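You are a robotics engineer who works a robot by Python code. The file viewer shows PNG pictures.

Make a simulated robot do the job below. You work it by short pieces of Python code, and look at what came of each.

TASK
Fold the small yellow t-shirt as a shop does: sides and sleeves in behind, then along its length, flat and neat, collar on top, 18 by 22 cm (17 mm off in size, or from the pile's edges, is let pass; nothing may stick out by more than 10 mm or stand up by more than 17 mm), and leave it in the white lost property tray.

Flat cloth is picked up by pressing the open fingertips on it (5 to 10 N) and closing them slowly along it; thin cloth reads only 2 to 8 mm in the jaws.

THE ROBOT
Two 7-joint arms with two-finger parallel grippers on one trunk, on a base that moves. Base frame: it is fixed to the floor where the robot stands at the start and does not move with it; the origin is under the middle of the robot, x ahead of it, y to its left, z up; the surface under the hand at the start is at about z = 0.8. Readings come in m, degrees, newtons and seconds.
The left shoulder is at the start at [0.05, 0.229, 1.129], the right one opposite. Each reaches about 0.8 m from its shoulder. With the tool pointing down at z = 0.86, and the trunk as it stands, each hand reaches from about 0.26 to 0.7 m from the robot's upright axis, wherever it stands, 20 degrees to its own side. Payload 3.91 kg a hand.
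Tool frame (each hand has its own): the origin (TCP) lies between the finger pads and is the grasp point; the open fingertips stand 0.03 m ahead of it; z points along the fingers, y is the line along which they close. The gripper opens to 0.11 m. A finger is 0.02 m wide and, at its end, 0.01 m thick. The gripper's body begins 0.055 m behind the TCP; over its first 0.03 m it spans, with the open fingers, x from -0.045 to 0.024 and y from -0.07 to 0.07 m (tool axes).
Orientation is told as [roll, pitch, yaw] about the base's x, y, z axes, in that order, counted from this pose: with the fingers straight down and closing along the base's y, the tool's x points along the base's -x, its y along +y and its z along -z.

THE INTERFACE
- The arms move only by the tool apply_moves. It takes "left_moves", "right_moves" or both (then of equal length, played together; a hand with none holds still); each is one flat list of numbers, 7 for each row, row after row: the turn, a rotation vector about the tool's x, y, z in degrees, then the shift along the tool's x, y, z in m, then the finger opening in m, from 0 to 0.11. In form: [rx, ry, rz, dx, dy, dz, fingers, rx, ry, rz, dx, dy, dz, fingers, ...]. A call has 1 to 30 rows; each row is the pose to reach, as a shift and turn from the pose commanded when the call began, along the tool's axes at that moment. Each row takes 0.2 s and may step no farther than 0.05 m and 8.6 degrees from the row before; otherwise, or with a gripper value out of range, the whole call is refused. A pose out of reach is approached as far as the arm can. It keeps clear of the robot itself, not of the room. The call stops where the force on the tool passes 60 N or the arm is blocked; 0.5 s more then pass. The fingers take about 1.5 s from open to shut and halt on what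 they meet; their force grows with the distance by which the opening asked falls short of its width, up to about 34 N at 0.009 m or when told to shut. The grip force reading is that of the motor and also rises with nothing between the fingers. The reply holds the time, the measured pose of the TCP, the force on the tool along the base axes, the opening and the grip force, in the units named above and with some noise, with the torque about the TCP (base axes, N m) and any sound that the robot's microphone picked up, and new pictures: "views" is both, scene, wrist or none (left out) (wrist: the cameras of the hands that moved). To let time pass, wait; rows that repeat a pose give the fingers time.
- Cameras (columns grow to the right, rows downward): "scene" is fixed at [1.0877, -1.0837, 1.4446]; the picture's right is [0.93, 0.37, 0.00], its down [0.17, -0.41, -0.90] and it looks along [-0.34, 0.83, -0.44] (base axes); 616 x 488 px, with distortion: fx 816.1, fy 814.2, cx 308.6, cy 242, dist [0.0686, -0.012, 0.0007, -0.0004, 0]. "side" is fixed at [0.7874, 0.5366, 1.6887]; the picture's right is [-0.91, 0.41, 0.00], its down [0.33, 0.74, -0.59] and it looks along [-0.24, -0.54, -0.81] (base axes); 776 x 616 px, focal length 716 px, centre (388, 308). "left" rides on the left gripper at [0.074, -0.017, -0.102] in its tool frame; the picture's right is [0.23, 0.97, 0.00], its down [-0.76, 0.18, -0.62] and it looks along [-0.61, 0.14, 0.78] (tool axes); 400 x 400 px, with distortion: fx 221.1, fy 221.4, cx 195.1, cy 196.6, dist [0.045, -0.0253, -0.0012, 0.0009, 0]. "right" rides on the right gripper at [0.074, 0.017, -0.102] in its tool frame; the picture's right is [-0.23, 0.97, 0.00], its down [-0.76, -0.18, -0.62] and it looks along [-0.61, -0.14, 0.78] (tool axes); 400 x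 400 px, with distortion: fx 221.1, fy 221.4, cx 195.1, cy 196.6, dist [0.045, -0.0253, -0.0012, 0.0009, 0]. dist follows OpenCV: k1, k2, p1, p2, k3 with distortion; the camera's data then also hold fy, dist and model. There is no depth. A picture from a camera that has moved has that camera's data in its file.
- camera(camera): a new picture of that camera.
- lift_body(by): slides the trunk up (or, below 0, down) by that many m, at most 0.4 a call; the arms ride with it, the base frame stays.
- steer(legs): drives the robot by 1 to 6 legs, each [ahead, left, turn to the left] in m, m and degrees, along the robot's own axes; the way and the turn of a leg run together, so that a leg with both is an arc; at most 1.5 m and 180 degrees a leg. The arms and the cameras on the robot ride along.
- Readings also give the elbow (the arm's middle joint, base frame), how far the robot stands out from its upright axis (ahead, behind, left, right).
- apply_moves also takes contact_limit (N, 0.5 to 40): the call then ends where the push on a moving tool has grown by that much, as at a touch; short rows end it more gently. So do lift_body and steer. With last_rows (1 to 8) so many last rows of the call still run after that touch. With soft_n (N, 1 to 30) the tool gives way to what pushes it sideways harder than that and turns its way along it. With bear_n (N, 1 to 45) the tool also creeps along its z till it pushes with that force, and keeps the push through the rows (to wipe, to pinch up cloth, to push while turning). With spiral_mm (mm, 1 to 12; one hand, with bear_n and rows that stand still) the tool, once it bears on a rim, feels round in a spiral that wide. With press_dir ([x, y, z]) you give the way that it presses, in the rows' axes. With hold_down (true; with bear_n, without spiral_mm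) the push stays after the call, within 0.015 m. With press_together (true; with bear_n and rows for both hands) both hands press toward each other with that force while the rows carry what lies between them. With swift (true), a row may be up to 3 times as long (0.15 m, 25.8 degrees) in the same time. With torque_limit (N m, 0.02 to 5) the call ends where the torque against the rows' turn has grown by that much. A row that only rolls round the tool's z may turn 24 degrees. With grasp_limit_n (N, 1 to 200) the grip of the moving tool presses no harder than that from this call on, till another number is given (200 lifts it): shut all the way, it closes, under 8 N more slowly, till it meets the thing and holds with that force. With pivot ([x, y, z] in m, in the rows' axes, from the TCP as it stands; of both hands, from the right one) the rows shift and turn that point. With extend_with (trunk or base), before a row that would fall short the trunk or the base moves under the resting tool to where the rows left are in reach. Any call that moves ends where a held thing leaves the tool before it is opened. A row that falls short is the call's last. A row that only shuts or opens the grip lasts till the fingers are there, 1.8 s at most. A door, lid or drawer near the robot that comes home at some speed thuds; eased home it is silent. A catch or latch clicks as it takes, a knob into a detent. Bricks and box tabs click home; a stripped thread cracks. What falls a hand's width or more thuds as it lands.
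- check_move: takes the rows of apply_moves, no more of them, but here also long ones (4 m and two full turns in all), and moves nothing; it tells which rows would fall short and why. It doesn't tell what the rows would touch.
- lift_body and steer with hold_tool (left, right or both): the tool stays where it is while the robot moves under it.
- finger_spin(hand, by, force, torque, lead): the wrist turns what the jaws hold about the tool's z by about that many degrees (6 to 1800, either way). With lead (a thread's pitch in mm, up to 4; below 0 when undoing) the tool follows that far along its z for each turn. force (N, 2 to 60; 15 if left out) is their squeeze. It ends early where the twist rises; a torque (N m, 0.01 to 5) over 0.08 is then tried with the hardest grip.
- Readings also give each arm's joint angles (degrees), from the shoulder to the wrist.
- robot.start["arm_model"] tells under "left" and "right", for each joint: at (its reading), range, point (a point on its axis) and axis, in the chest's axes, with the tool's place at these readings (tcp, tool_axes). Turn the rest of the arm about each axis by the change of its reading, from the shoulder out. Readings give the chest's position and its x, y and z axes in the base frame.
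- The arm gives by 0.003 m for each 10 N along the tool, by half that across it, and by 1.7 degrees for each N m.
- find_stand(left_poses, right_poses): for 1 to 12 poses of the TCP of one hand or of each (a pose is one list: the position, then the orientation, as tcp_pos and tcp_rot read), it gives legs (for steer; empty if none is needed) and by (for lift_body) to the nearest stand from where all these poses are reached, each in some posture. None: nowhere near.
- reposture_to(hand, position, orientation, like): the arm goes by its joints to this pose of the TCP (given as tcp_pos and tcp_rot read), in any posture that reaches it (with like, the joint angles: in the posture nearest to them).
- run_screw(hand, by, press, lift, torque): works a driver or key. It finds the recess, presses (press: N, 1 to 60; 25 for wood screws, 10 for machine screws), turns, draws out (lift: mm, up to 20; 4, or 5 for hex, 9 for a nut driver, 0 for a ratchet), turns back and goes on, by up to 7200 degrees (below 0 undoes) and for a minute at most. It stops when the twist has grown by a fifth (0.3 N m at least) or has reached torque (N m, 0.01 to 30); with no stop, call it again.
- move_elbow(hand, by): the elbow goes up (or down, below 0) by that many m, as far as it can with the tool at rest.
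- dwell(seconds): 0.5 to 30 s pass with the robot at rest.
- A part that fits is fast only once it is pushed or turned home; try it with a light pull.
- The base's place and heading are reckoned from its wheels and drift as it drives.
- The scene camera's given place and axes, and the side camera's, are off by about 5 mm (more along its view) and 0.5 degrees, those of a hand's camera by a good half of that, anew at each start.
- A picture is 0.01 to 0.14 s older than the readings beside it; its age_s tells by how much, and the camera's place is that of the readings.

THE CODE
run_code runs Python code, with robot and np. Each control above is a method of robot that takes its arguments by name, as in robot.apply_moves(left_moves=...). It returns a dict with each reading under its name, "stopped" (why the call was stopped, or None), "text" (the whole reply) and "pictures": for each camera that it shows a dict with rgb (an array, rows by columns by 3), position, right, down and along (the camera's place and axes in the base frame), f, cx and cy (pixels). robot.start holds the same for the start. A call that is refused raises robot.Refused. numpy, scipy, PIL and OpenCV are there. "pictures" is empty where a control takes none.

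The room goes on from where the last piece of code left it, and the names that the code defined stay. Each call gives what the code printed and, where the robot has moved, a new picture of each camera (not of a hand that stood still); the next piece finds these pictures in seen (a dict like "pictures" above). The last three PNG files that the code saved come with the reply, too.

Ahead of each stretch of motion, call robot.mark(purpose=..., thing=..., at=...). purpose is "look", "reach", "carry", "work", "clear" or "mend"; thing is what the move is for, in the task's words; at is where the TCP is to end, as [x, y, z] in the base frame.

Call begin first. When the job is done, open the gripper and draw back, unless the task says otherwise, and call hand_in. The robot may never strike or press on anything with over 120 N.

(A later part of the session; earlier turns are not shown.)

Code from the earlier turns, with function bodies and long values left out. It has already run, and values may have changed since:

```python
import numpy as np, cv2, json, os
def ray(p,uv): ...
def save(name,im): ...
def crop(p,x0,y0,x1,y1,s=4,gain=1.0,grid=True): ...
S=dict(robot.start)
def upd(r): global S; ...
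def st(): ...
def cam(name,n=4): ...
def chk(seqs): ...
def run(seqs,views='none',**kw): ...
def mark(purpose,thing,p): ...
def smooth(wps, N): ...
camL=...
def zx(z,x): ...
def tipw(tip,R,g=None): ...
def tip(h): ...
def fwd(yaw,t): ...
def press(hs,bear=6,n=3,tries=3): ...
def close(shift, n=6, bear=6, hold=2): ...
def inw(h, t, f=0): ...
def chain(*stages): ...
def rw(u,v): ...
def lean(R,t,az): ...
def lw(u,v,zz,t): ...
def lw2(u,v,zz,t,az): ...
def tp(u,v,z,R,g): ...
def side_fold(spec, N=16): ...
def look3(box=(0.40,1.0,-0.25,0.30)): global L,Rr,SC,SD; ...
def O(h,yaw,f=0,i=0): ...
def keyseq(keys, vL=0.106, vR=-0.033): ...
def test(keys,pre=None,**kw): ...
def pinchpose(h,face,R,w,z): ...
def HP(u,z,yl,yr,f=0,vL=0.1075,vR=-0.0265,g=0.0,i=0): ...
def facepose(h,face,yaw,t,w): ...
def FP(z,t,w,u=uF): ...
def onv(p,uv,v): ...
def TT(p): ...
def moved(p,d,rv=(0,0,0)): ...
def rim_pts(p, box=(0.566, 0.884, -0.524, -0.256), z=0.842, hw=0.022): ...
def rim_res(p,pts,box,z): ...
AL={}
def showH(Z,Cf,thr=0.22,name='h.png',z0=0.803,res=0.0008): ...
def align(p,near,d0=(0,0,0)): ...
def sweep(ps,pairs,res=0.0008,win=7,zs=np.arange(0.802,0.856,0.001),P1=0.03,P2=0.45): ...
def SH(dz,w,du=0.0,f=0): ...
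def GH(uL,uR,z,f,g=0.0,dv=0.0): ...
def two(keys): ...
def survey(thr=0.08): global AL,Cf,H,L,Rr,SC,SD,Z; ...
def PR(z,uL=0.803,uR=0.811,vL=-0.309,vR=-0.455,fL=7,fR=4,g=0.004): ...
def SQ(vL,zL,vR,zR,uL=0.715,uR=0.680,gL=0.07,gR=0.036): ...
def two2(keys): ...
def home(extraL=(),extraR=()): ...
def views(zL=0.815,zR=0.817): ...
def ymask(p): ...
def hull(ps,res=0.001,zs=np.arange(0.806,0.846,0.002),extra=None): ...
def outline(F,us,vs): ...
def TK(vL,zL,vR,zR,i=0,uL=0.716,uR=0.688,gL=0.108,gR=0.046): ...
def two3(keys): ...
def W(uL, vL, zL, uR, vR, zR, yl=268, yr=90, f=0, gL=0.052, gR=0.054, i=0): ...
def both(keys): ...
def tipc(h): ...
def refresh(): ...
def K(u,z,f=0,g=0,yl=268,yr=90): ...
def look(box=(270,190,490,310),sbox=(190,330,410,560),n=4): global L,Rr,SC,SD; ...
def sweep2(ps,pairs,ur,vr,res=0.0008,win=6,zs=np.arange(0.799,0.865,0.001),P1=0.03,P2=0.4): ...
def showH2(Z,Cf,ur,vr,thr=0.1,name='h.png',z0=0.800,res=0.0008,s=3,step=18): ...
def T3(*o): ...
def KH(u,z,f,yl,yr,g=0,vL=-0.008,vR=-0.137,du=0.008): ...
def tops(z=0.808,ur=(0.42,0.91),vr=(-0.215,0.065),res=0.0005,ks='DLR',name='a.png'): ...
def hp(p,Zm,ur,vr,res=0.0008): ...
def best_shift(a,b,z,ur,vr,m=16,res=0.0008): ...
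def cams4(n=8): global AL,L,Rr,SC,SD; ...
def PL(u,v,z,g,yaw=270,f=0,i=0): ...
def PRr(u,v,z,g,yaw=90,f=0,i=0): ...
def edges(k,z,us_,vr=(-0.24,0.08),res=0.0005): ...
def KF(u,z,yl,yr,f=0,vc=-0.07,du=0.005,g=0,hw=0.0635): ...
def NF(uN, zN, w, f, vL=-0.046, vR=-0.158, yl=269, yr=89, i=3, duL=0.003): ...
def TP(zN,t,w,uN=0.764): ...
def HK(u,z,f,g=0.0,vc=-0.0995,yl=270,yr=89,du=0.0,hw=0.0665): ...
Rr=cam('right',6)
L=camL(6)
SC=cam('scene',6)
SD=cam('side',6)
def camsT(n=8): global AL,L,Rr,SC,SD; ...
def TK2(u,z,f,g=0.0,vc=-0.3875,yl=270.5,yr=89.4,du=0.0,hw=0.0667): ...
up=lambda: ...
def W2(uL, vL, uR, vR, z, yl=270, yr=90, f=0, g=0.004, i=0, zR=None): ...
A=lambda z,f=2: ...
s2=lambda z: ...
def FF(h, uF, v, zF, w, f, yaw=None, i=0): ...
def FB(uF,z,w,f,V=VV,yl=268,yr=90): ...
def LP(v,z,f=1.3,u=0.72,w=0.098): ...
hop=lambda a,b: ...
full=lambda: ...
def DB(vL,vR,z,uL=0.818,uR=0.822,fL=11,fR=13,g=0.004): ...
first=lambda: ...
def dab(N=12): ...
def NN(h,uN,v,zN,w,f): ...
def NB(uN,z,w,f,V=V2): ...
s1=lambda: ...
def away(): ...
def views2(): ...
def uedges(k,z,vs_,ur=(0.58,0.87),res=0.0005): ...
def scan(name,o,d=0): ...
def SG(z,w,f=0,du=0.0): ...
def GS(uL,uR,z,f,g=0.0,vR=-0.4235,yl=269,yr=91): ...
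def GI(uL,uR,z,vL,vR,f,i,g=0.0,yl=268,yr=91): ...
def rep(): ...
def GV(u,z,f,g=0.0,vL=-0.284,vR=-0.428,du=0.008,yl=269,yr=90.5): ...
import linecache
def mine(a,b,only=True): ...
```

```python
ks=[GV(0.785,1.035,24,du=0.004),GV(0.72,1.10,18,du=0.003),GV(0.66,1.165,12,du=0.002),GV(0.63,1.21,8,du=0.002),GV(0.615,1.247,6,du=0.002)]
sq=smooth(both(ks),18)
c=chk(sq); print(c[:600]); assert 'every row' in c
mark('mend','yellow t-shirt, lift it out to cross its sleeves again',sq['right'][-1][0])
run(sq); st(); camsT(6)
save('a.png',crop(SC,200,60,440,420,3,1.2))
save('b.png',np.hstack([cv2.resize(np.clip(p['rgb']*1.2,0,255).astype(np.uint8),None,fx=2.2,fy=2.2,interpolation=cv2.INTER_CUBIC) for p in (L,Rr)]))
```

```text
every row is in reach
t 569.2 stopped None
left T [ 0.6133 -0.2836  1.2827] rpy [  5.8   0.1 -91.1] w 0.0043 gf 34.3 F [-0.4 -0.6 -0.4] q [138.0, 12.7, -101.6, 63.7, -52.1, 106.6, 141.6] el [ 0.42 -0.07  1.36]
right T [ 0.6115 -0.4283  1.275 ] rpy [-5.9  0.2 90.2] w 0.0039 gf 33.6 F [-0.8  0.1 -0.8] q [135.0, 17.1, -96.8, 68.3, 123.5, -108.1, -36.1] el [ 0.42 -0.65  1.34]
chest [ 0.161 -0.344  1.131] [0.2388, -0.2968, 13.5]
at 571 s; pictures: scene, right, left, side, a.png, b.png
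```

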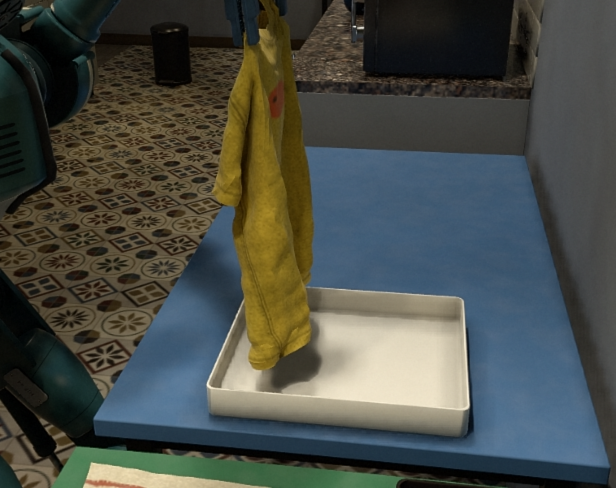

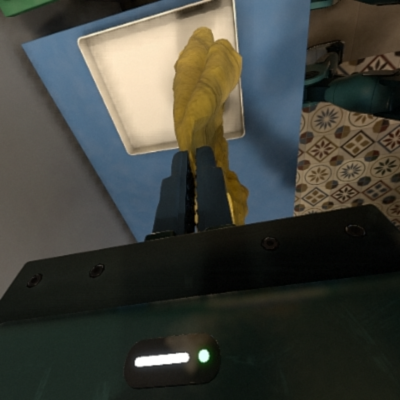

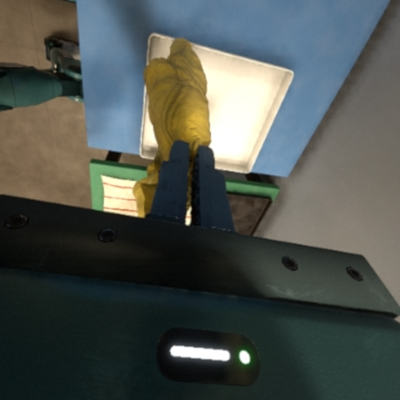

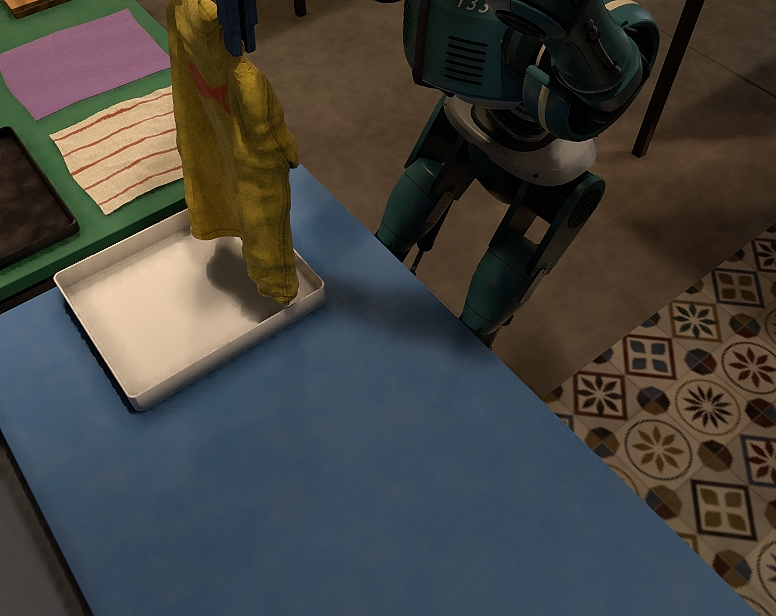

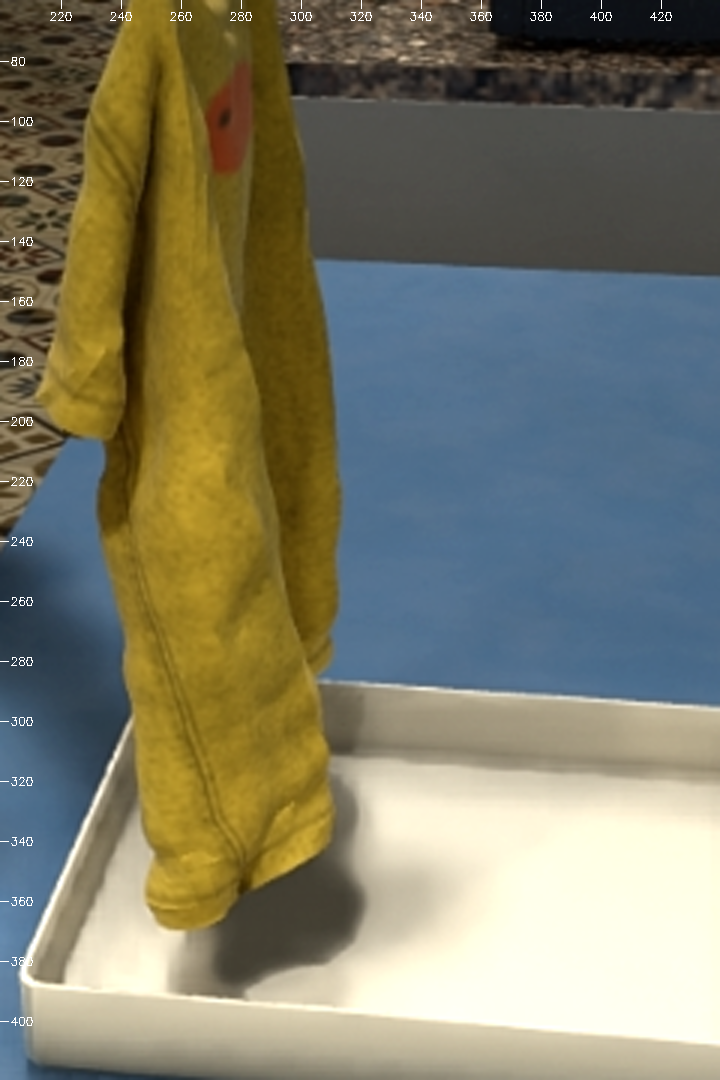

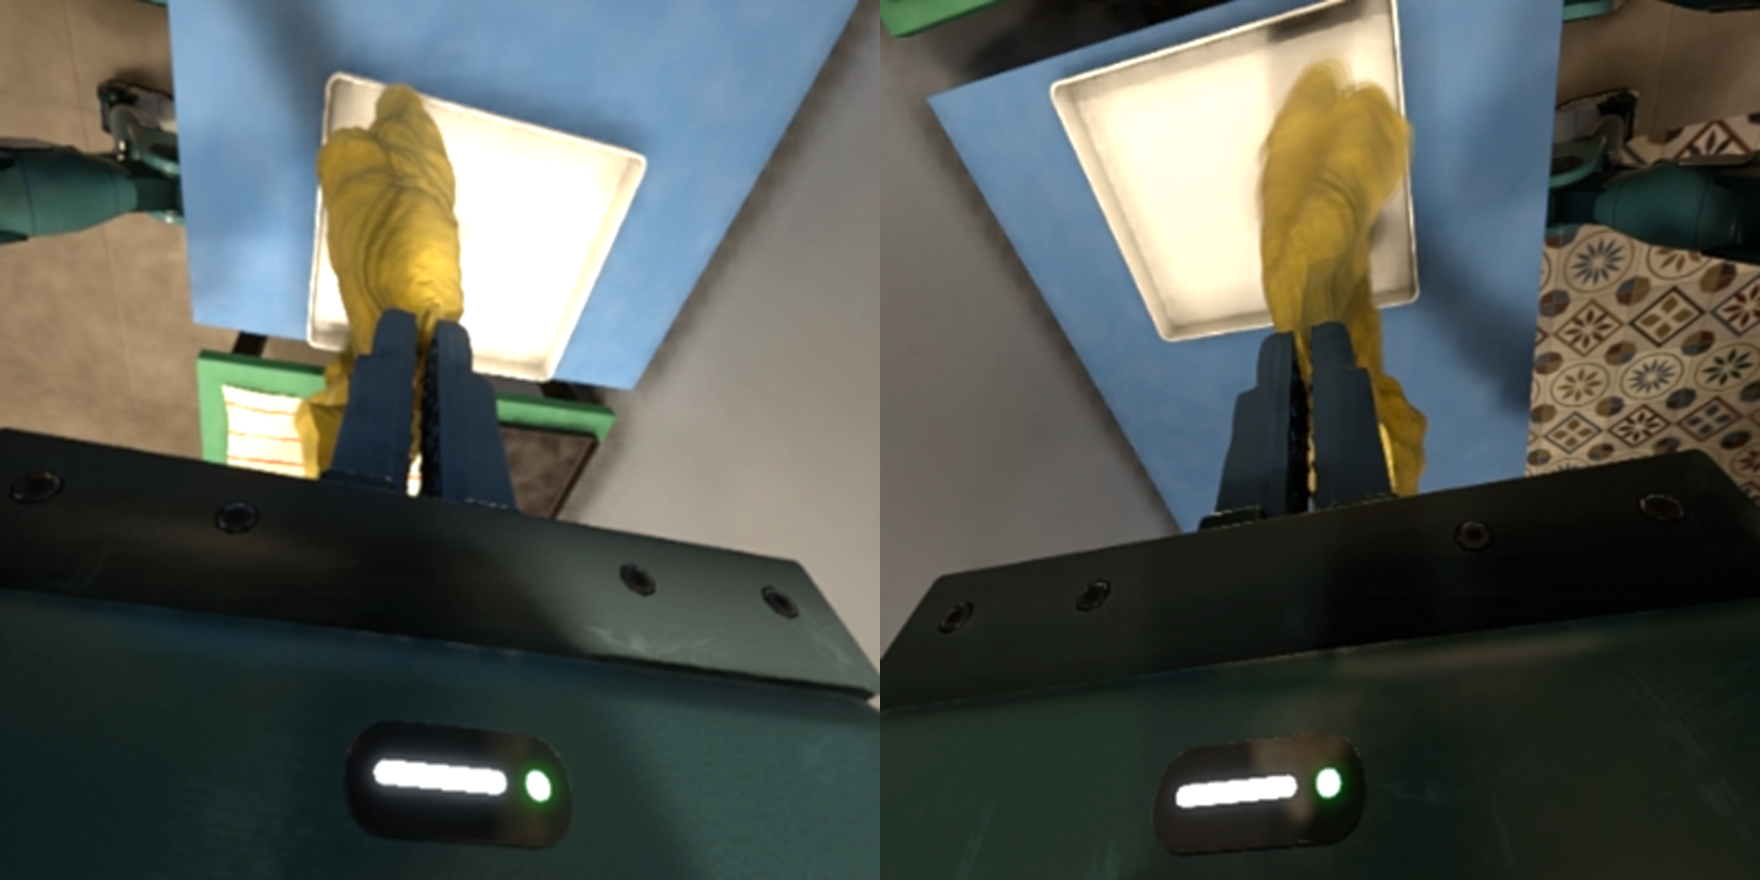

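```python
camsT(6)
def onv(p,uv,v):
    D=ray(p,np.array([uv],float)); t=(v-p['position'][1])/D[:,1]; return (p['position']+D*t[:,None])[0]
for v in (-0.44,-0.46,-0.48,-0.50): print(v,onv(AL['C'],(262,369),v).round(3))
for v in (-0.22,-0.24,-0.26,-0.28): print(v,onv(AL['D'],(283,306),v).round(3))
save('a.png',np.hstack([crop(SC,200,150,340,400,4,1.25),np.vstack([crop(SD,160,80,320,320,4,1.5),np.zeros((40,640,3),np.uint8)])]))
save('b.png',np.hstack([crop(L,130,20,250,170,6,1.1),crop(Rr,150,10,270,160,6,1.2)]))
```

```text
-0.44 [ 0.622 -0.44   0.818]
-0.46 [ 0.626 -0.46   0.832]
-0.48 [ 0.63  -0.48   0.847]
-0.5 [ 0.635 -0.5    0.861]
-0.22 [ 0.658 -0.22   0.901]
-0.24 [ 0.649 -0.24   0.872]
-0.26 [ 0.64  -0.26   0.843]
-0.28 [ 0.631 -0.28   0.813]
at 571 s; pictures: a.png, b.png
```

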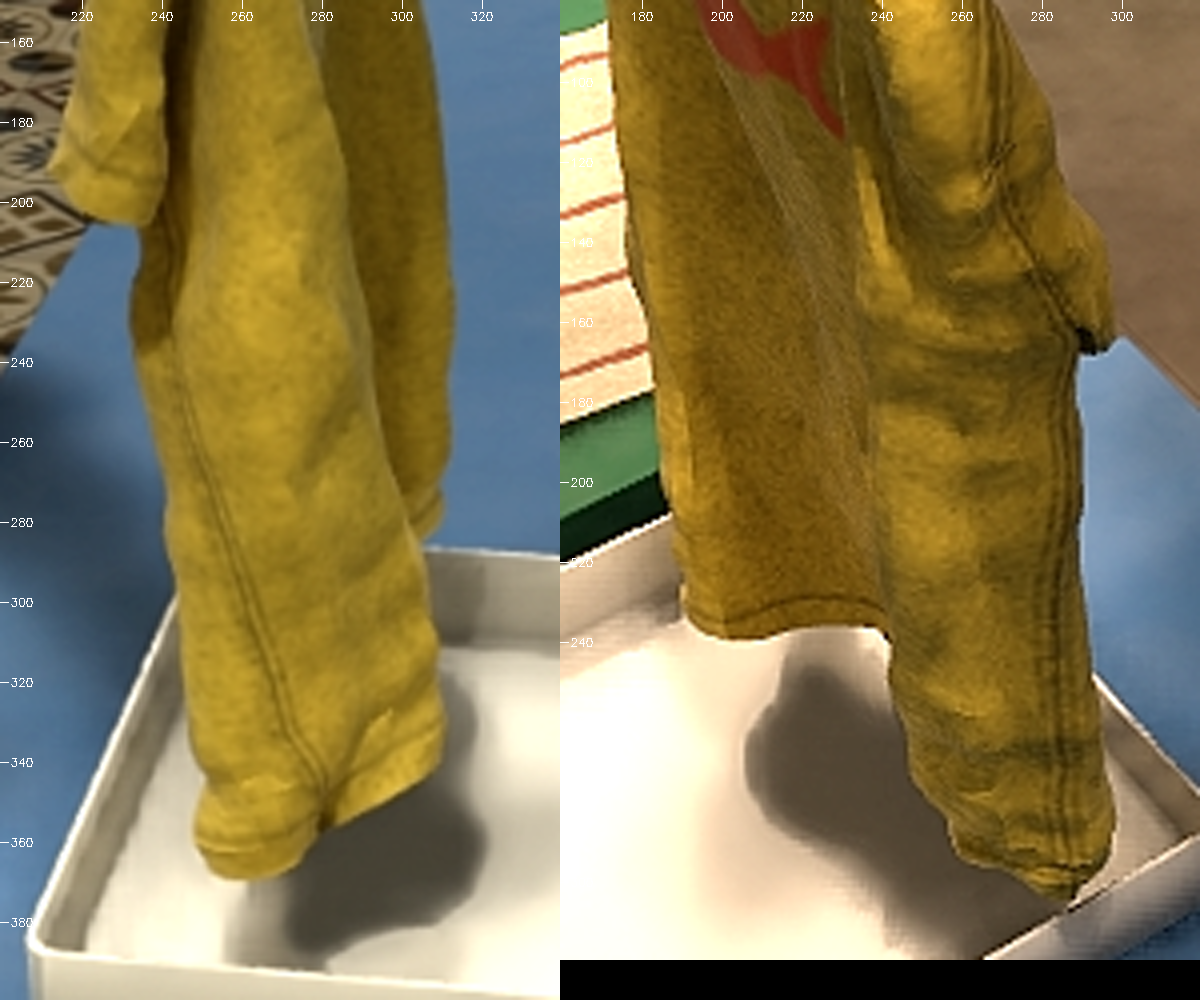

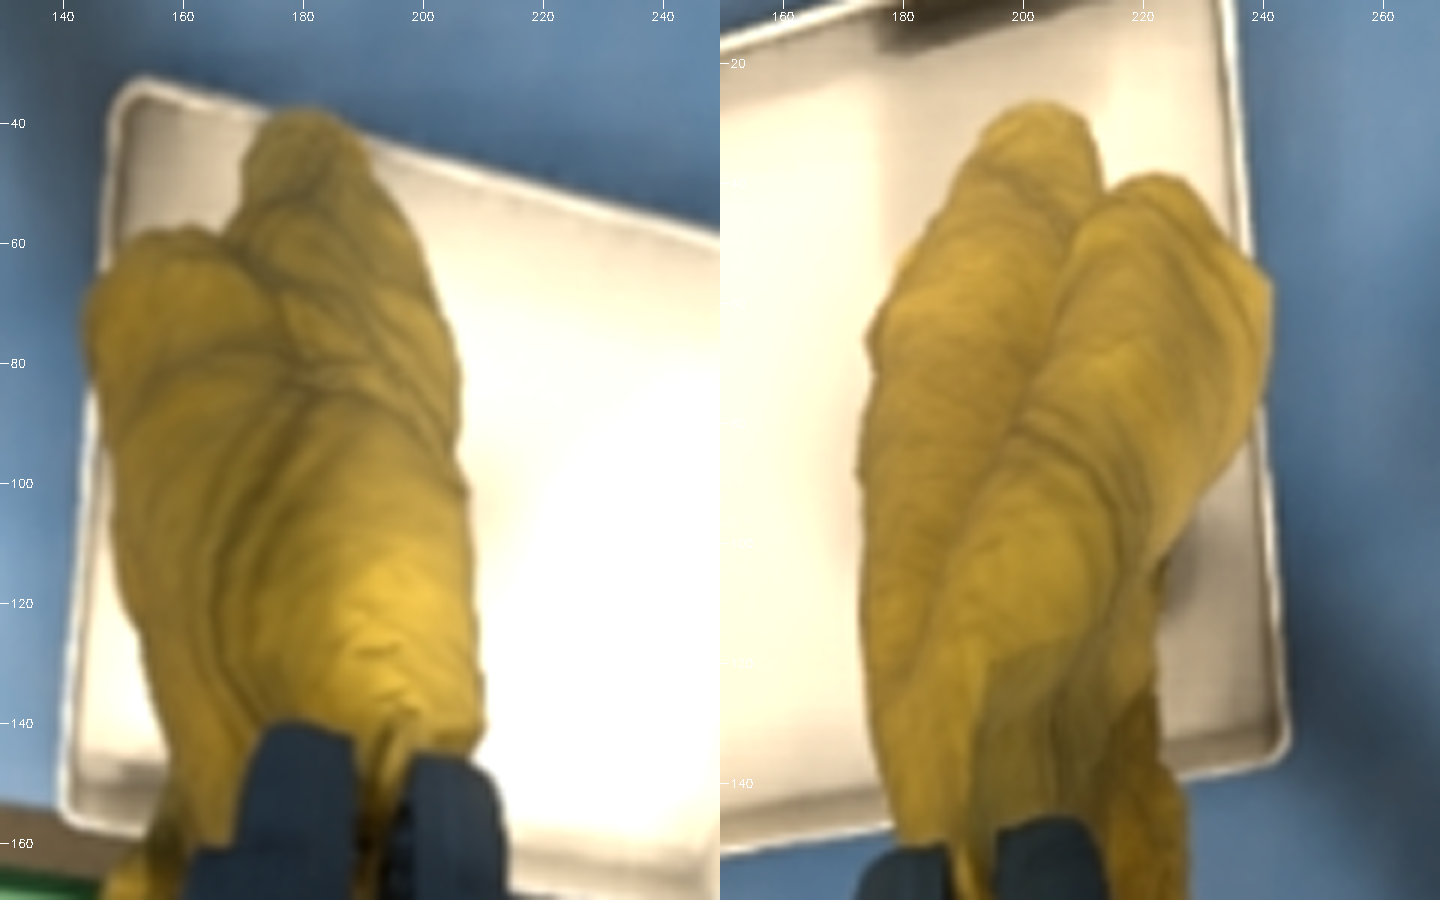

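```python
b=0.161; vb=-0.344
def rel(du,z,f,yl,yr,g=0.04,hw=0.064): return PL(b+du,vb+hw,z,g,yl,f),PRr(b+du,vb-hw,z,g,yr,f)
for du,f,yl,yr in [(0.28,8,270,90),(0.28,8,255,95),(0.29,10,262,90),(0.29,10,250,100),(0.30,10,262,90),(0.27,0,250,100),(0.645,12,270,90),(0.66,18,270,90),(0.68,24,270,90)]:
    t=chk(both([rel(0.42,1.0,0,262,95),rel(du,0.803,f,yl,yr)]))
    print((du,f,yl,yr),t[:330],'\n')
for du,z,f in [(0.265,1.25,-15),(0.265,1.15,-15),(0.255,1.15,-20),(0.30,1.265,-8)]:
    print((du,z,f),chk(both([GV(b+du,z,f,du=0.002)]))[:300])
```

```text
(0.28, 8, 270, 90) left hand would fall short: row 2 (row 2: joint 3, 7 at its end (1 is at the shoulder); short by 0.077 m and 3.0 degrees; another posture of the arm reaches the last pose; with extend_with the robot looks for a place from which the rows are in reach) 

(0.28, 8, 255, 95) left hand would fall short: row 2 (row 2: joint 3, 7 at its end (1 is at the shoulder); short by 0.061 m and 3.0 degrees; another posture of the arm reaches the last pose; with extend_with the robot looks for a place from which the rows are in reach) 

(0.29, 10, 262, 90) left hand would fall short: row 2 (row 2: joint 3, 7 at its end (1 is at the shoulder); short by 0.073 m and 3.0 degrees; another posture of the arm reaches the last pose; with extend_with the robot looks for a place from which the rows are in reach) 

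(0.29, 10, 250, 100) left hand would fall short: row 2 (row 2: joint 3, 7 at its end (1 is at the shoulder); short by 0.061 m and 4.0 degrees; another posture of the arm reaches the last pose; with extend_with the robot looks for a place from which the rows are in reach) 

(0.3, 10, 262, 90) left hand would fall short: row 2 (row 2: joint 3, 7 at its end (1 is at the shoulder); short by 0.069 m and 3.0 degrees; another posture of the arm reaches the last pose; with extend_with the robot looks for a place from which the rows are in reach) 

(0.27, 0, 250, 100) left hand would fall short: row 2 (row 2: joint 3, 7 at its end (1 is at the shoulder); short by 0.018 m and 1.0 degrees; another posture of the arm reaches the last pose; with extend_with the robot looks for a place from which the rows are in reach) 

(0.645, 12, 270, 90) every row is in reach 

(0.66, 18, 270, 90) every row is in reach 

(0.68, 24, 270, 90) every row is in reach 

(0.265, 1.25, -15) every row is in reach
(0.265, 1.15, -15) every row is in reach
(0.255, 1.15, -20) every row is in reach
(0.3, 1.265, -8) every row is in reach
at 571 s; pictures: scene, side
```

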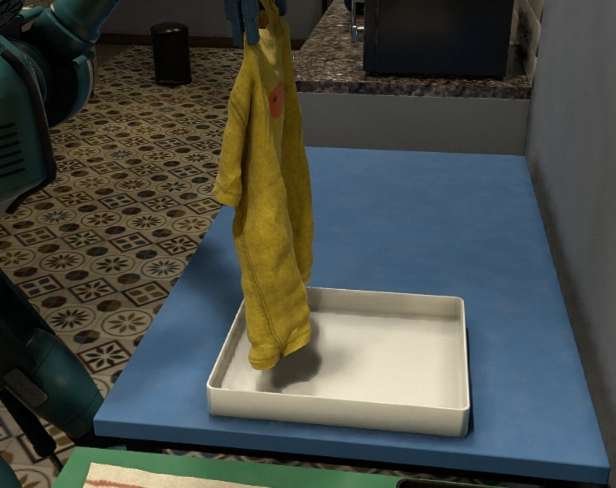

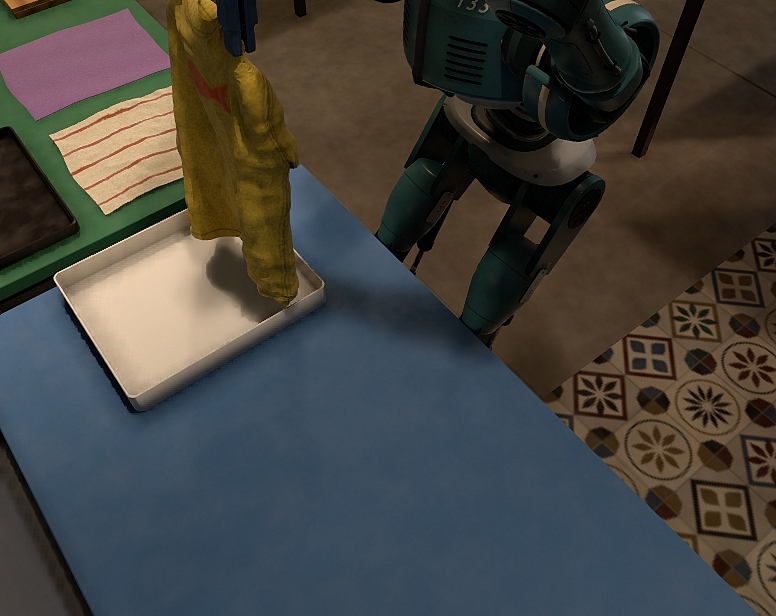

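```python
sq=smooth(both([GV(0.585,1.266,3,du=0.002),GV(0.51,1.27,-5,du=0.002),GV(0.43,1.262,-15,du=0.002)]),12)
c=chk(sq); print(c[:600]); assert 'every row' in c
mark('mend','yellow t-shirt, carry it to the free table',sq['right'][-1][0]+[-0.058,0.33,0])
run(sq)
r=upd(robot.steer(legs=[[-0.058,0.33,0]])); print(r['stopped']); refresh(); st()
SC=cam('scene',4); SD=cam('side',4); Rr=cam('right',4); L=camL(4)
save('b.png',np.hstack([cv2.resize(np.clip(p['rgb']*1.2,0,255).astype(np.uint8),None,fx=2.2,fy=2.2,interpolation=cv2.INTER_CUBIC) for p in (L,Rr)]))
```

```text
every row is in reach
None
t 577.9 stopped None
left T [0.3806 0.0514 1.2973] rpy [-15.1  -0.3 -91. ] w 0.0043 gf 34.2 F [-0.1 -0.8 -0.5] q [150.1, 20.3, -102.2, 85.0, -20.0, 110.5, 159.8] el [0.3  0.31 1.39]
right T [ 0.3782 -0.0927  1.2894] rpy [15.1 -0.3 90.3] w 0.0039 gf 33.9 F [-0.5  0.2 -0.7] q [143.4, 25.2, -93.4, 89.1, 155.1, -112.8, -14.1] el [ 0.32 -0.35  1.36]
chest [ 0.101 -0.009  1.131] [0.1029, 0.017, 13.4]
at 579 s; pictures: scene, right, left, side, b.png
```

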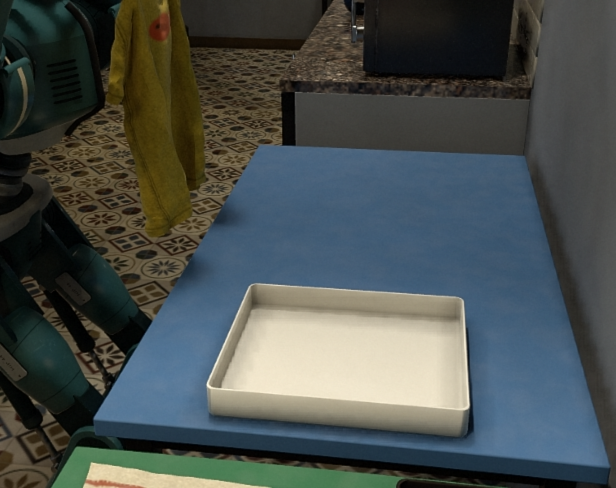

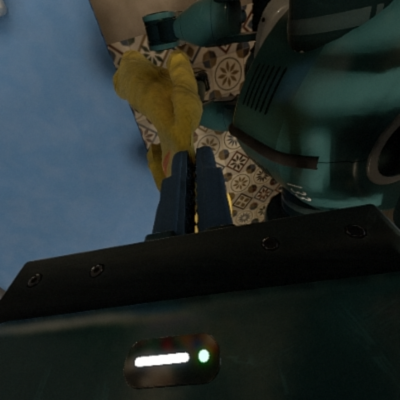

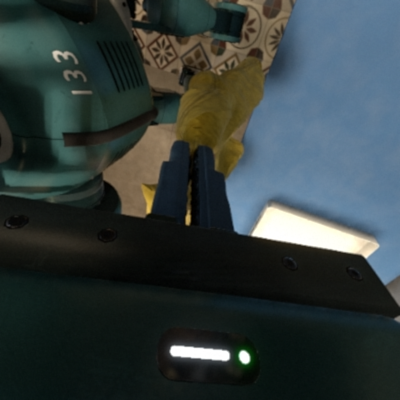

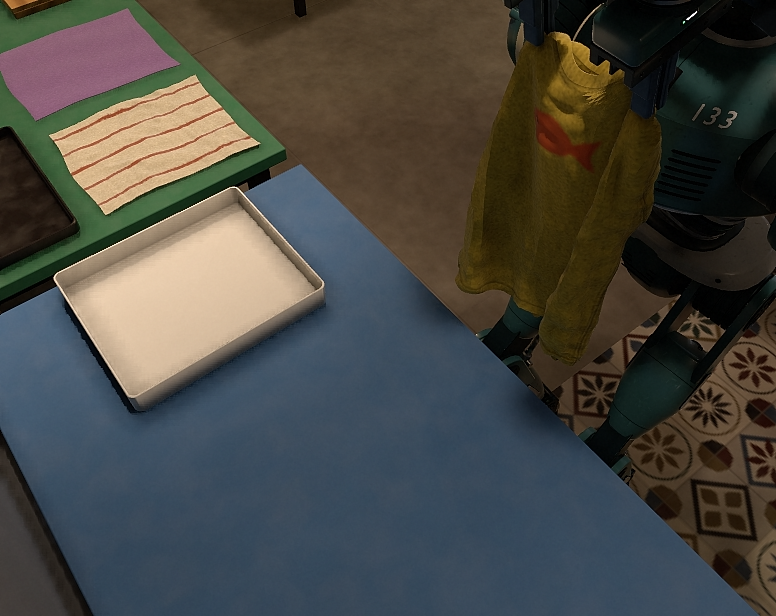

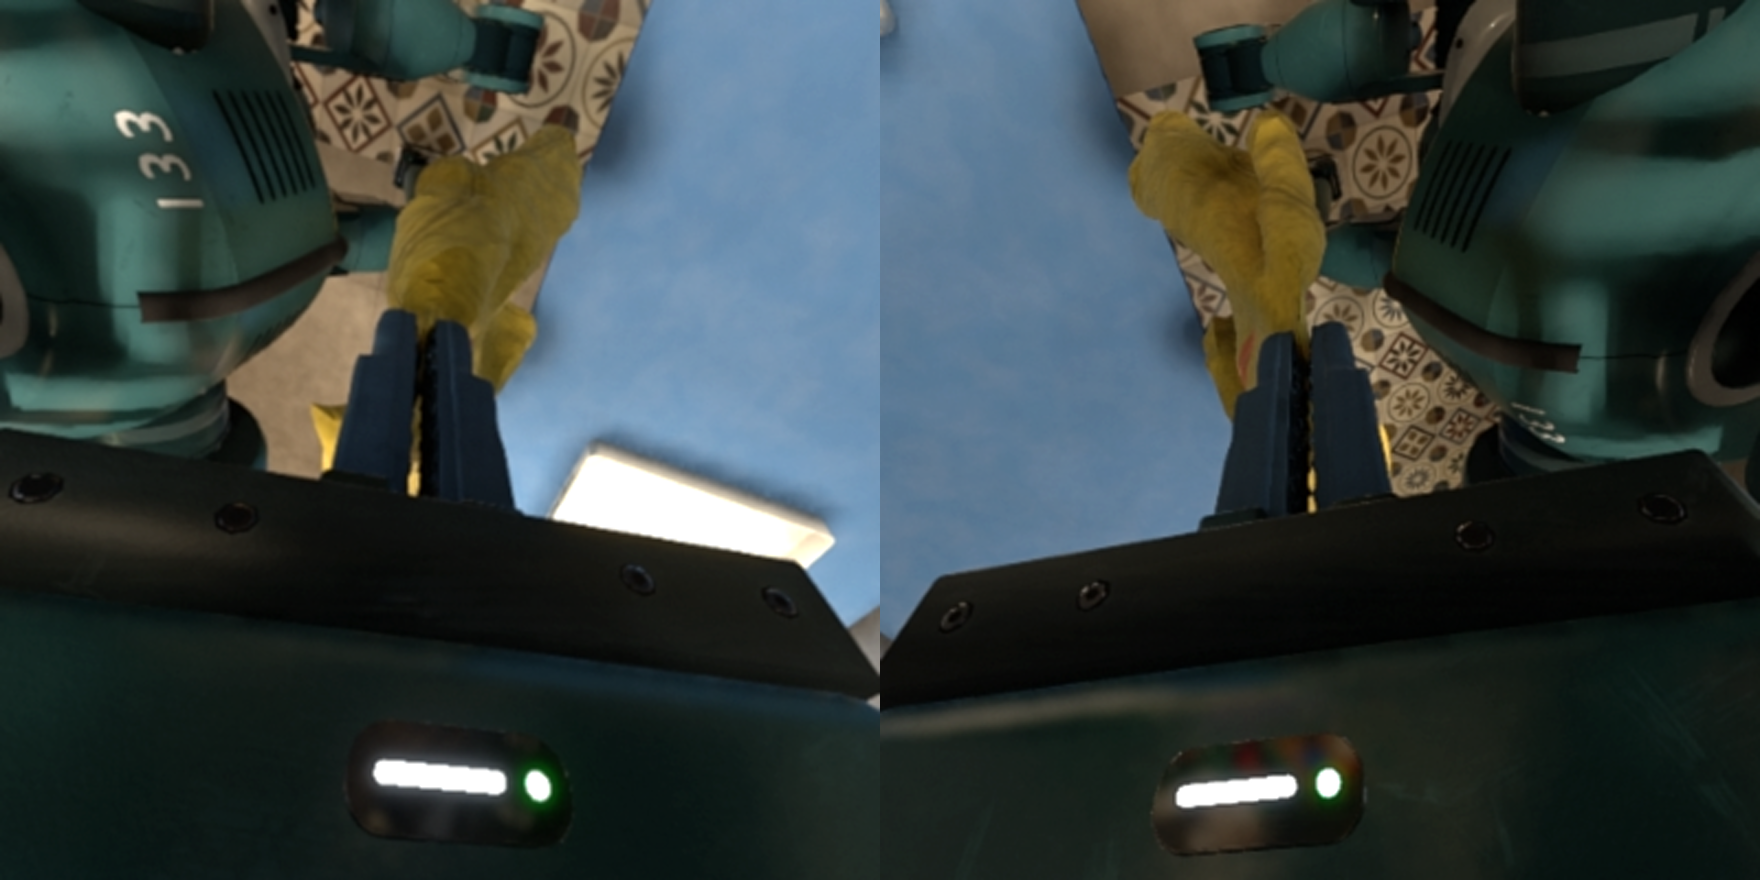

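```python
def G2(u,z,f,g=0.0,vc=-0.0205,hw=0.072,du=0.002,yl=269,yr=90.5): return GV(u,z,f,g,vc+hw,vc-hw,du,yl,yr)
sq=smooth(both([G2(0.362,1.21,-18),G2(0.36,1.145,-19)]),8)
c=chk(sq); print(c[:600]); assert 'every row' in c
mark('mend','yellow t-shirt, lay it face down on the table',sq['right'][-1][0]+[0.08,0,0])
run(sq)
r=upd(robot.steer(legs=[[0.08,0,0]])); print(r['stopped']); refresh(); st()
SC=cam('scene',4); SD=cam('side',4); Rr=cam('right',4); L=camL(4)
save('a.png',np.hstack([crop(SC,130,40,300,320,3.5,1.5),crop(SD,380,130,660,410,3.5,1.7)]))
save('b.png',np.hstack([crop(L,100,0,320,200,4,1.3),crop(Rr,80,0,300,200,4,1.4)]))
```

```text
every row is in reach
None
t 582.9 stopped None
left T [0.4532 0.052  1.1807] rpy [-19.1  -0.5 -90.9] w 0.0043 gf 34.0 F [-0.  -0.6 -0.6] q [146.4, 24.4, -110.0, 106.2, -21.8, 91.7, 158.8] el [0.4  0.33 1.37]
right T [ 0.4516 -0.0924  1.1731] rpy [18.9  0.  90.4] w 0.0039 gf 34.3 F [-0.6  0.  -0.8] q [135.1, 30.7, -97.8, 109.4, 150.0, -96.9, -12.1] el [ 0.43 -0.38  1.33]
chest [ 0.184 -0.008  1.132] [0.1769, 0.0347, 13.5]
at 584 s; pictures: scene, right, left, side, a.png, b.png
```

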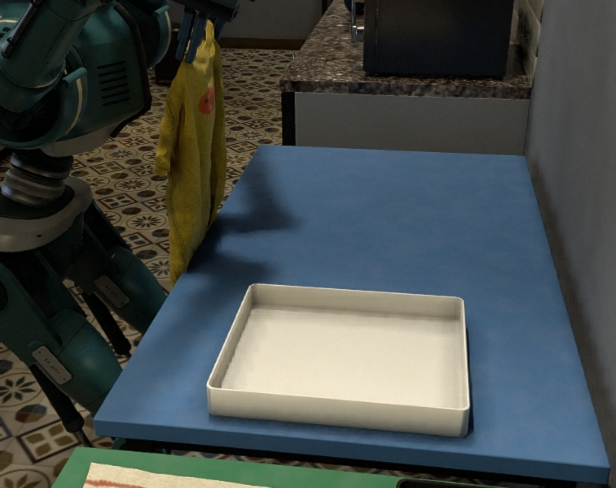

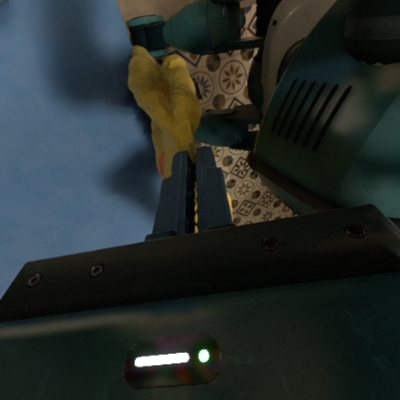

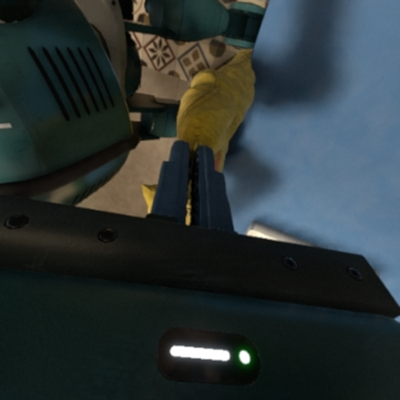

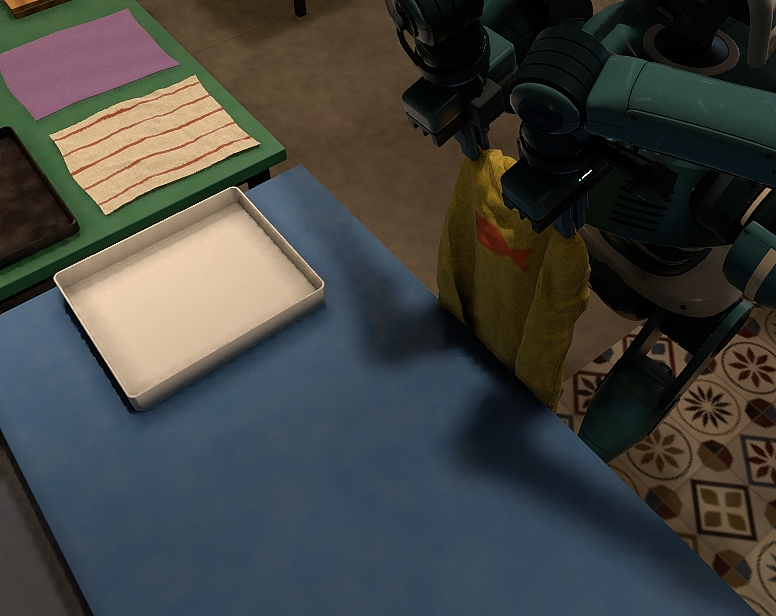

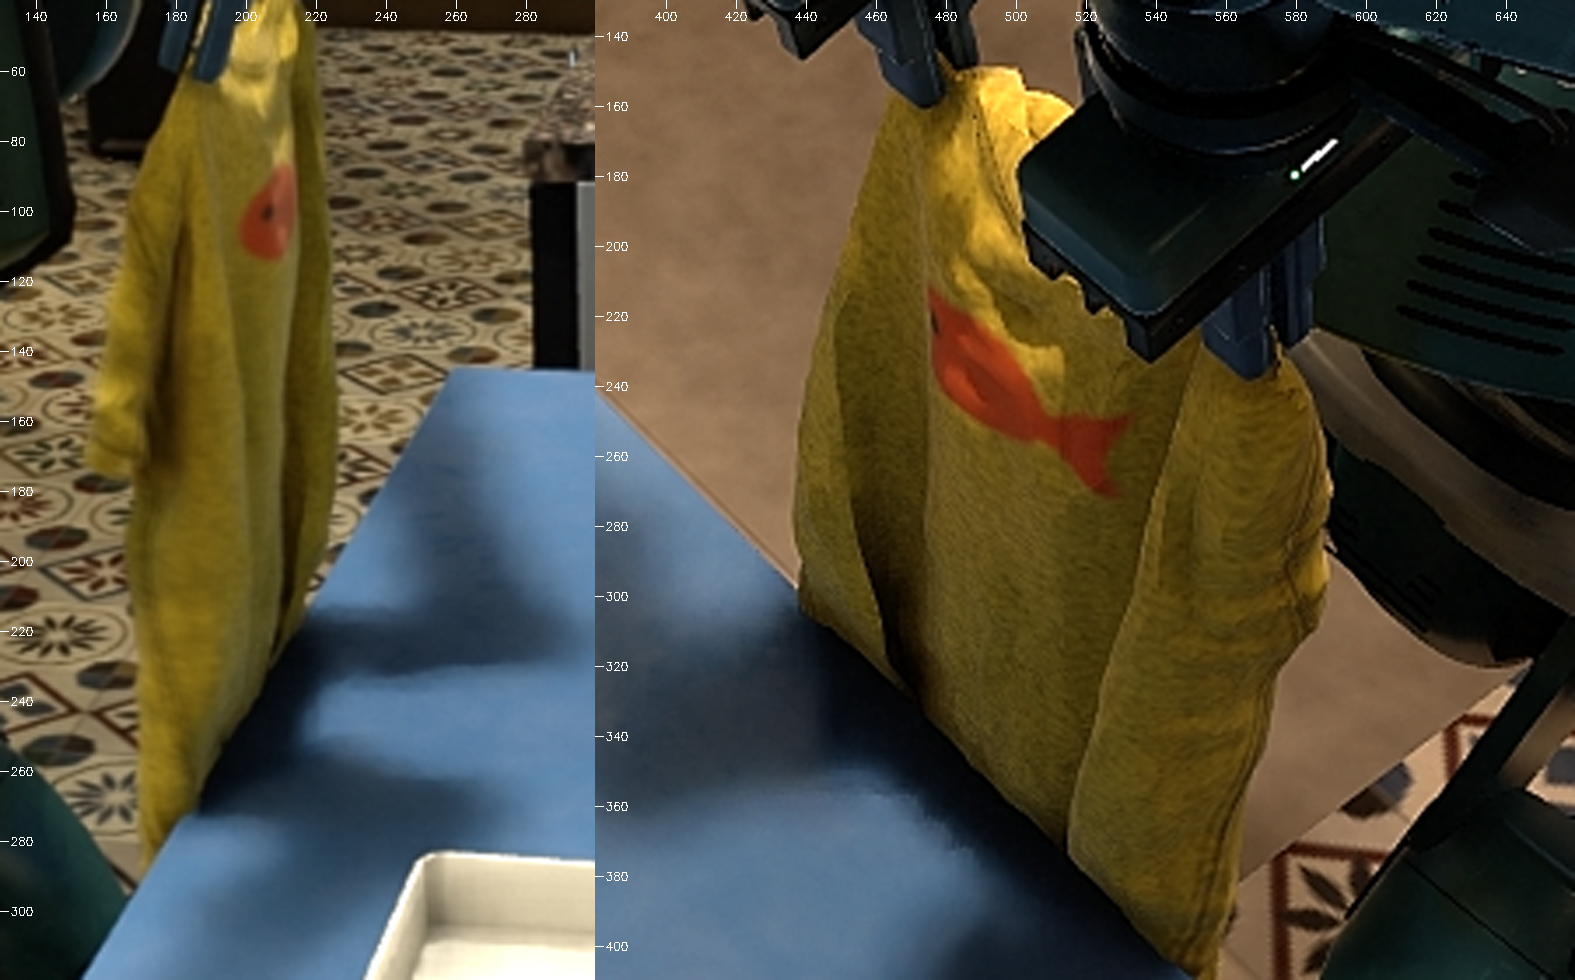

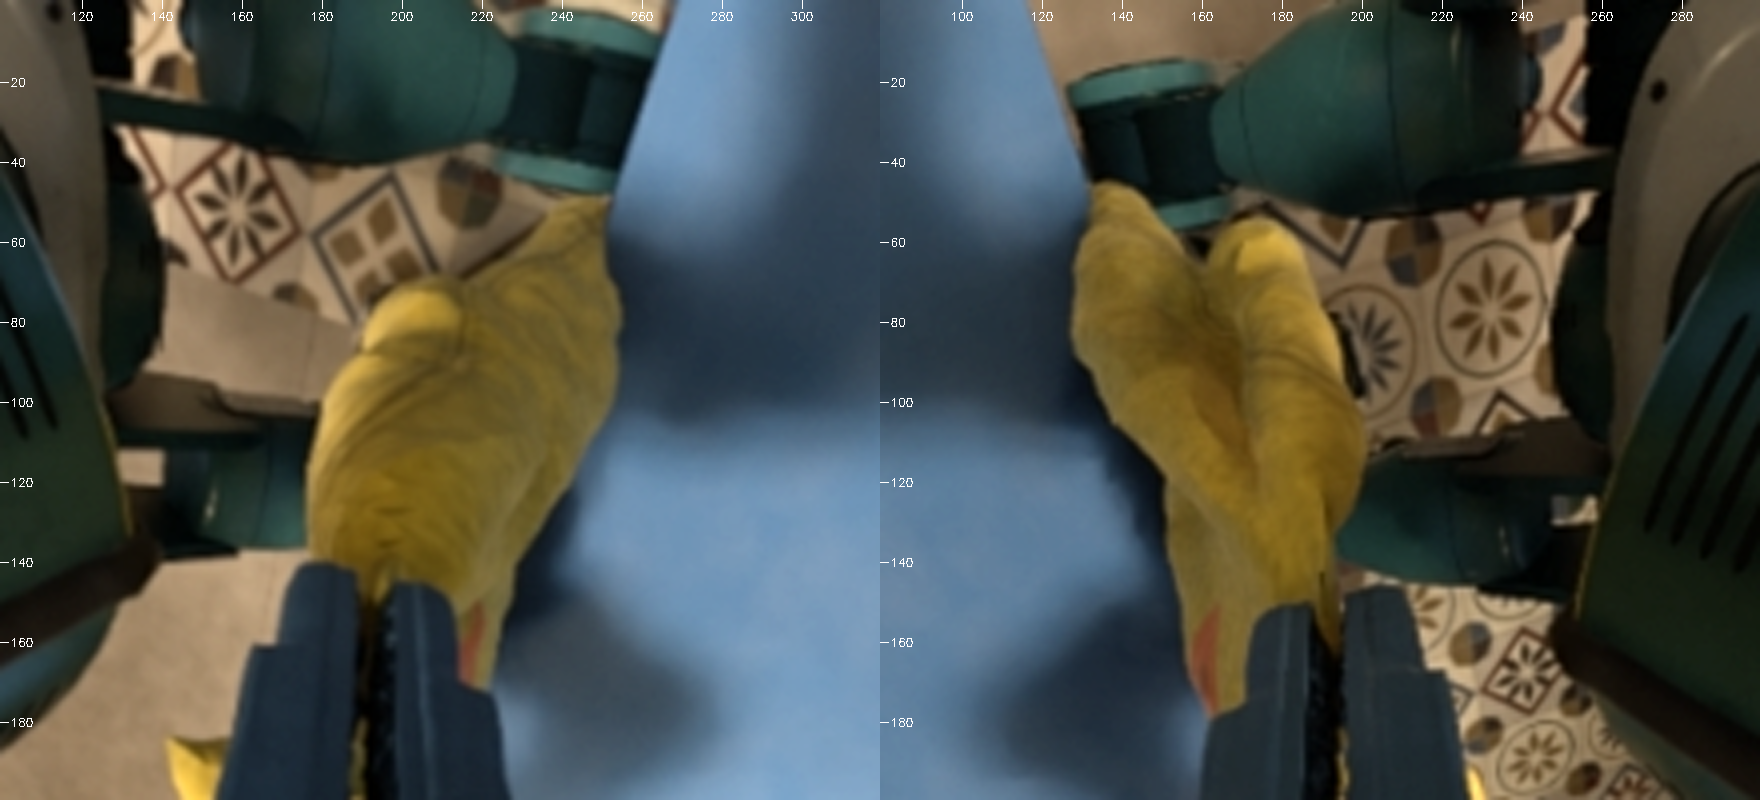

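```python
sq=smooth(both([G2(0.535,1.085,-14),G2(0.625,1.005,-7),G2(0.71,0.925,0),G2(0.775,0.865,7)]),20)
c=chk(sq); print(c[:600]); assert 'every row' in c
mark('mend','yellow t-shirt, lay it face down on the table',sq['right'][-1][0])
run(sq); st(); cams4(6)
tops(0.805,(0.40,0.90),(-0.24,0.20),0.0007,'DLR')
save('b.png',np.vstack([crop(SC,170,150,450,300,4.5,1.3)[:,:1260],crop(SD,250,290,600,560,3.6,1.5)[:,:1260]]))
```

```text
every row is in reach
t 589.0 stopped None
left T [0.772  0.0511 0.9022] rpy [  6.9   0.3 -90.9] w 0.0043 gf 34.3 F [-0.2 -0.8 -0.2] q [104.5, 6.1, -127.6, 62.2, -63.9, 62.5, 136.4] el [0.54 0.24 1.2 ]
right T [ 0.7698 -0.0926  0.8947] rpy [-6.9  0.3 90.6] w 0.0039 gf 34.3 F [-1.   0.  -0.5] q [99.5, 12.2, -118.0, 64.9, 104.7, -66.6, -41.9] el [ 0.54 -0.29  1.17]
chest [ 0.184 -0.008  1.132] [0.1773, 0.0348, 13.5]
at 589 s; pictures: scene, right, left, side, a.png, b.png
```

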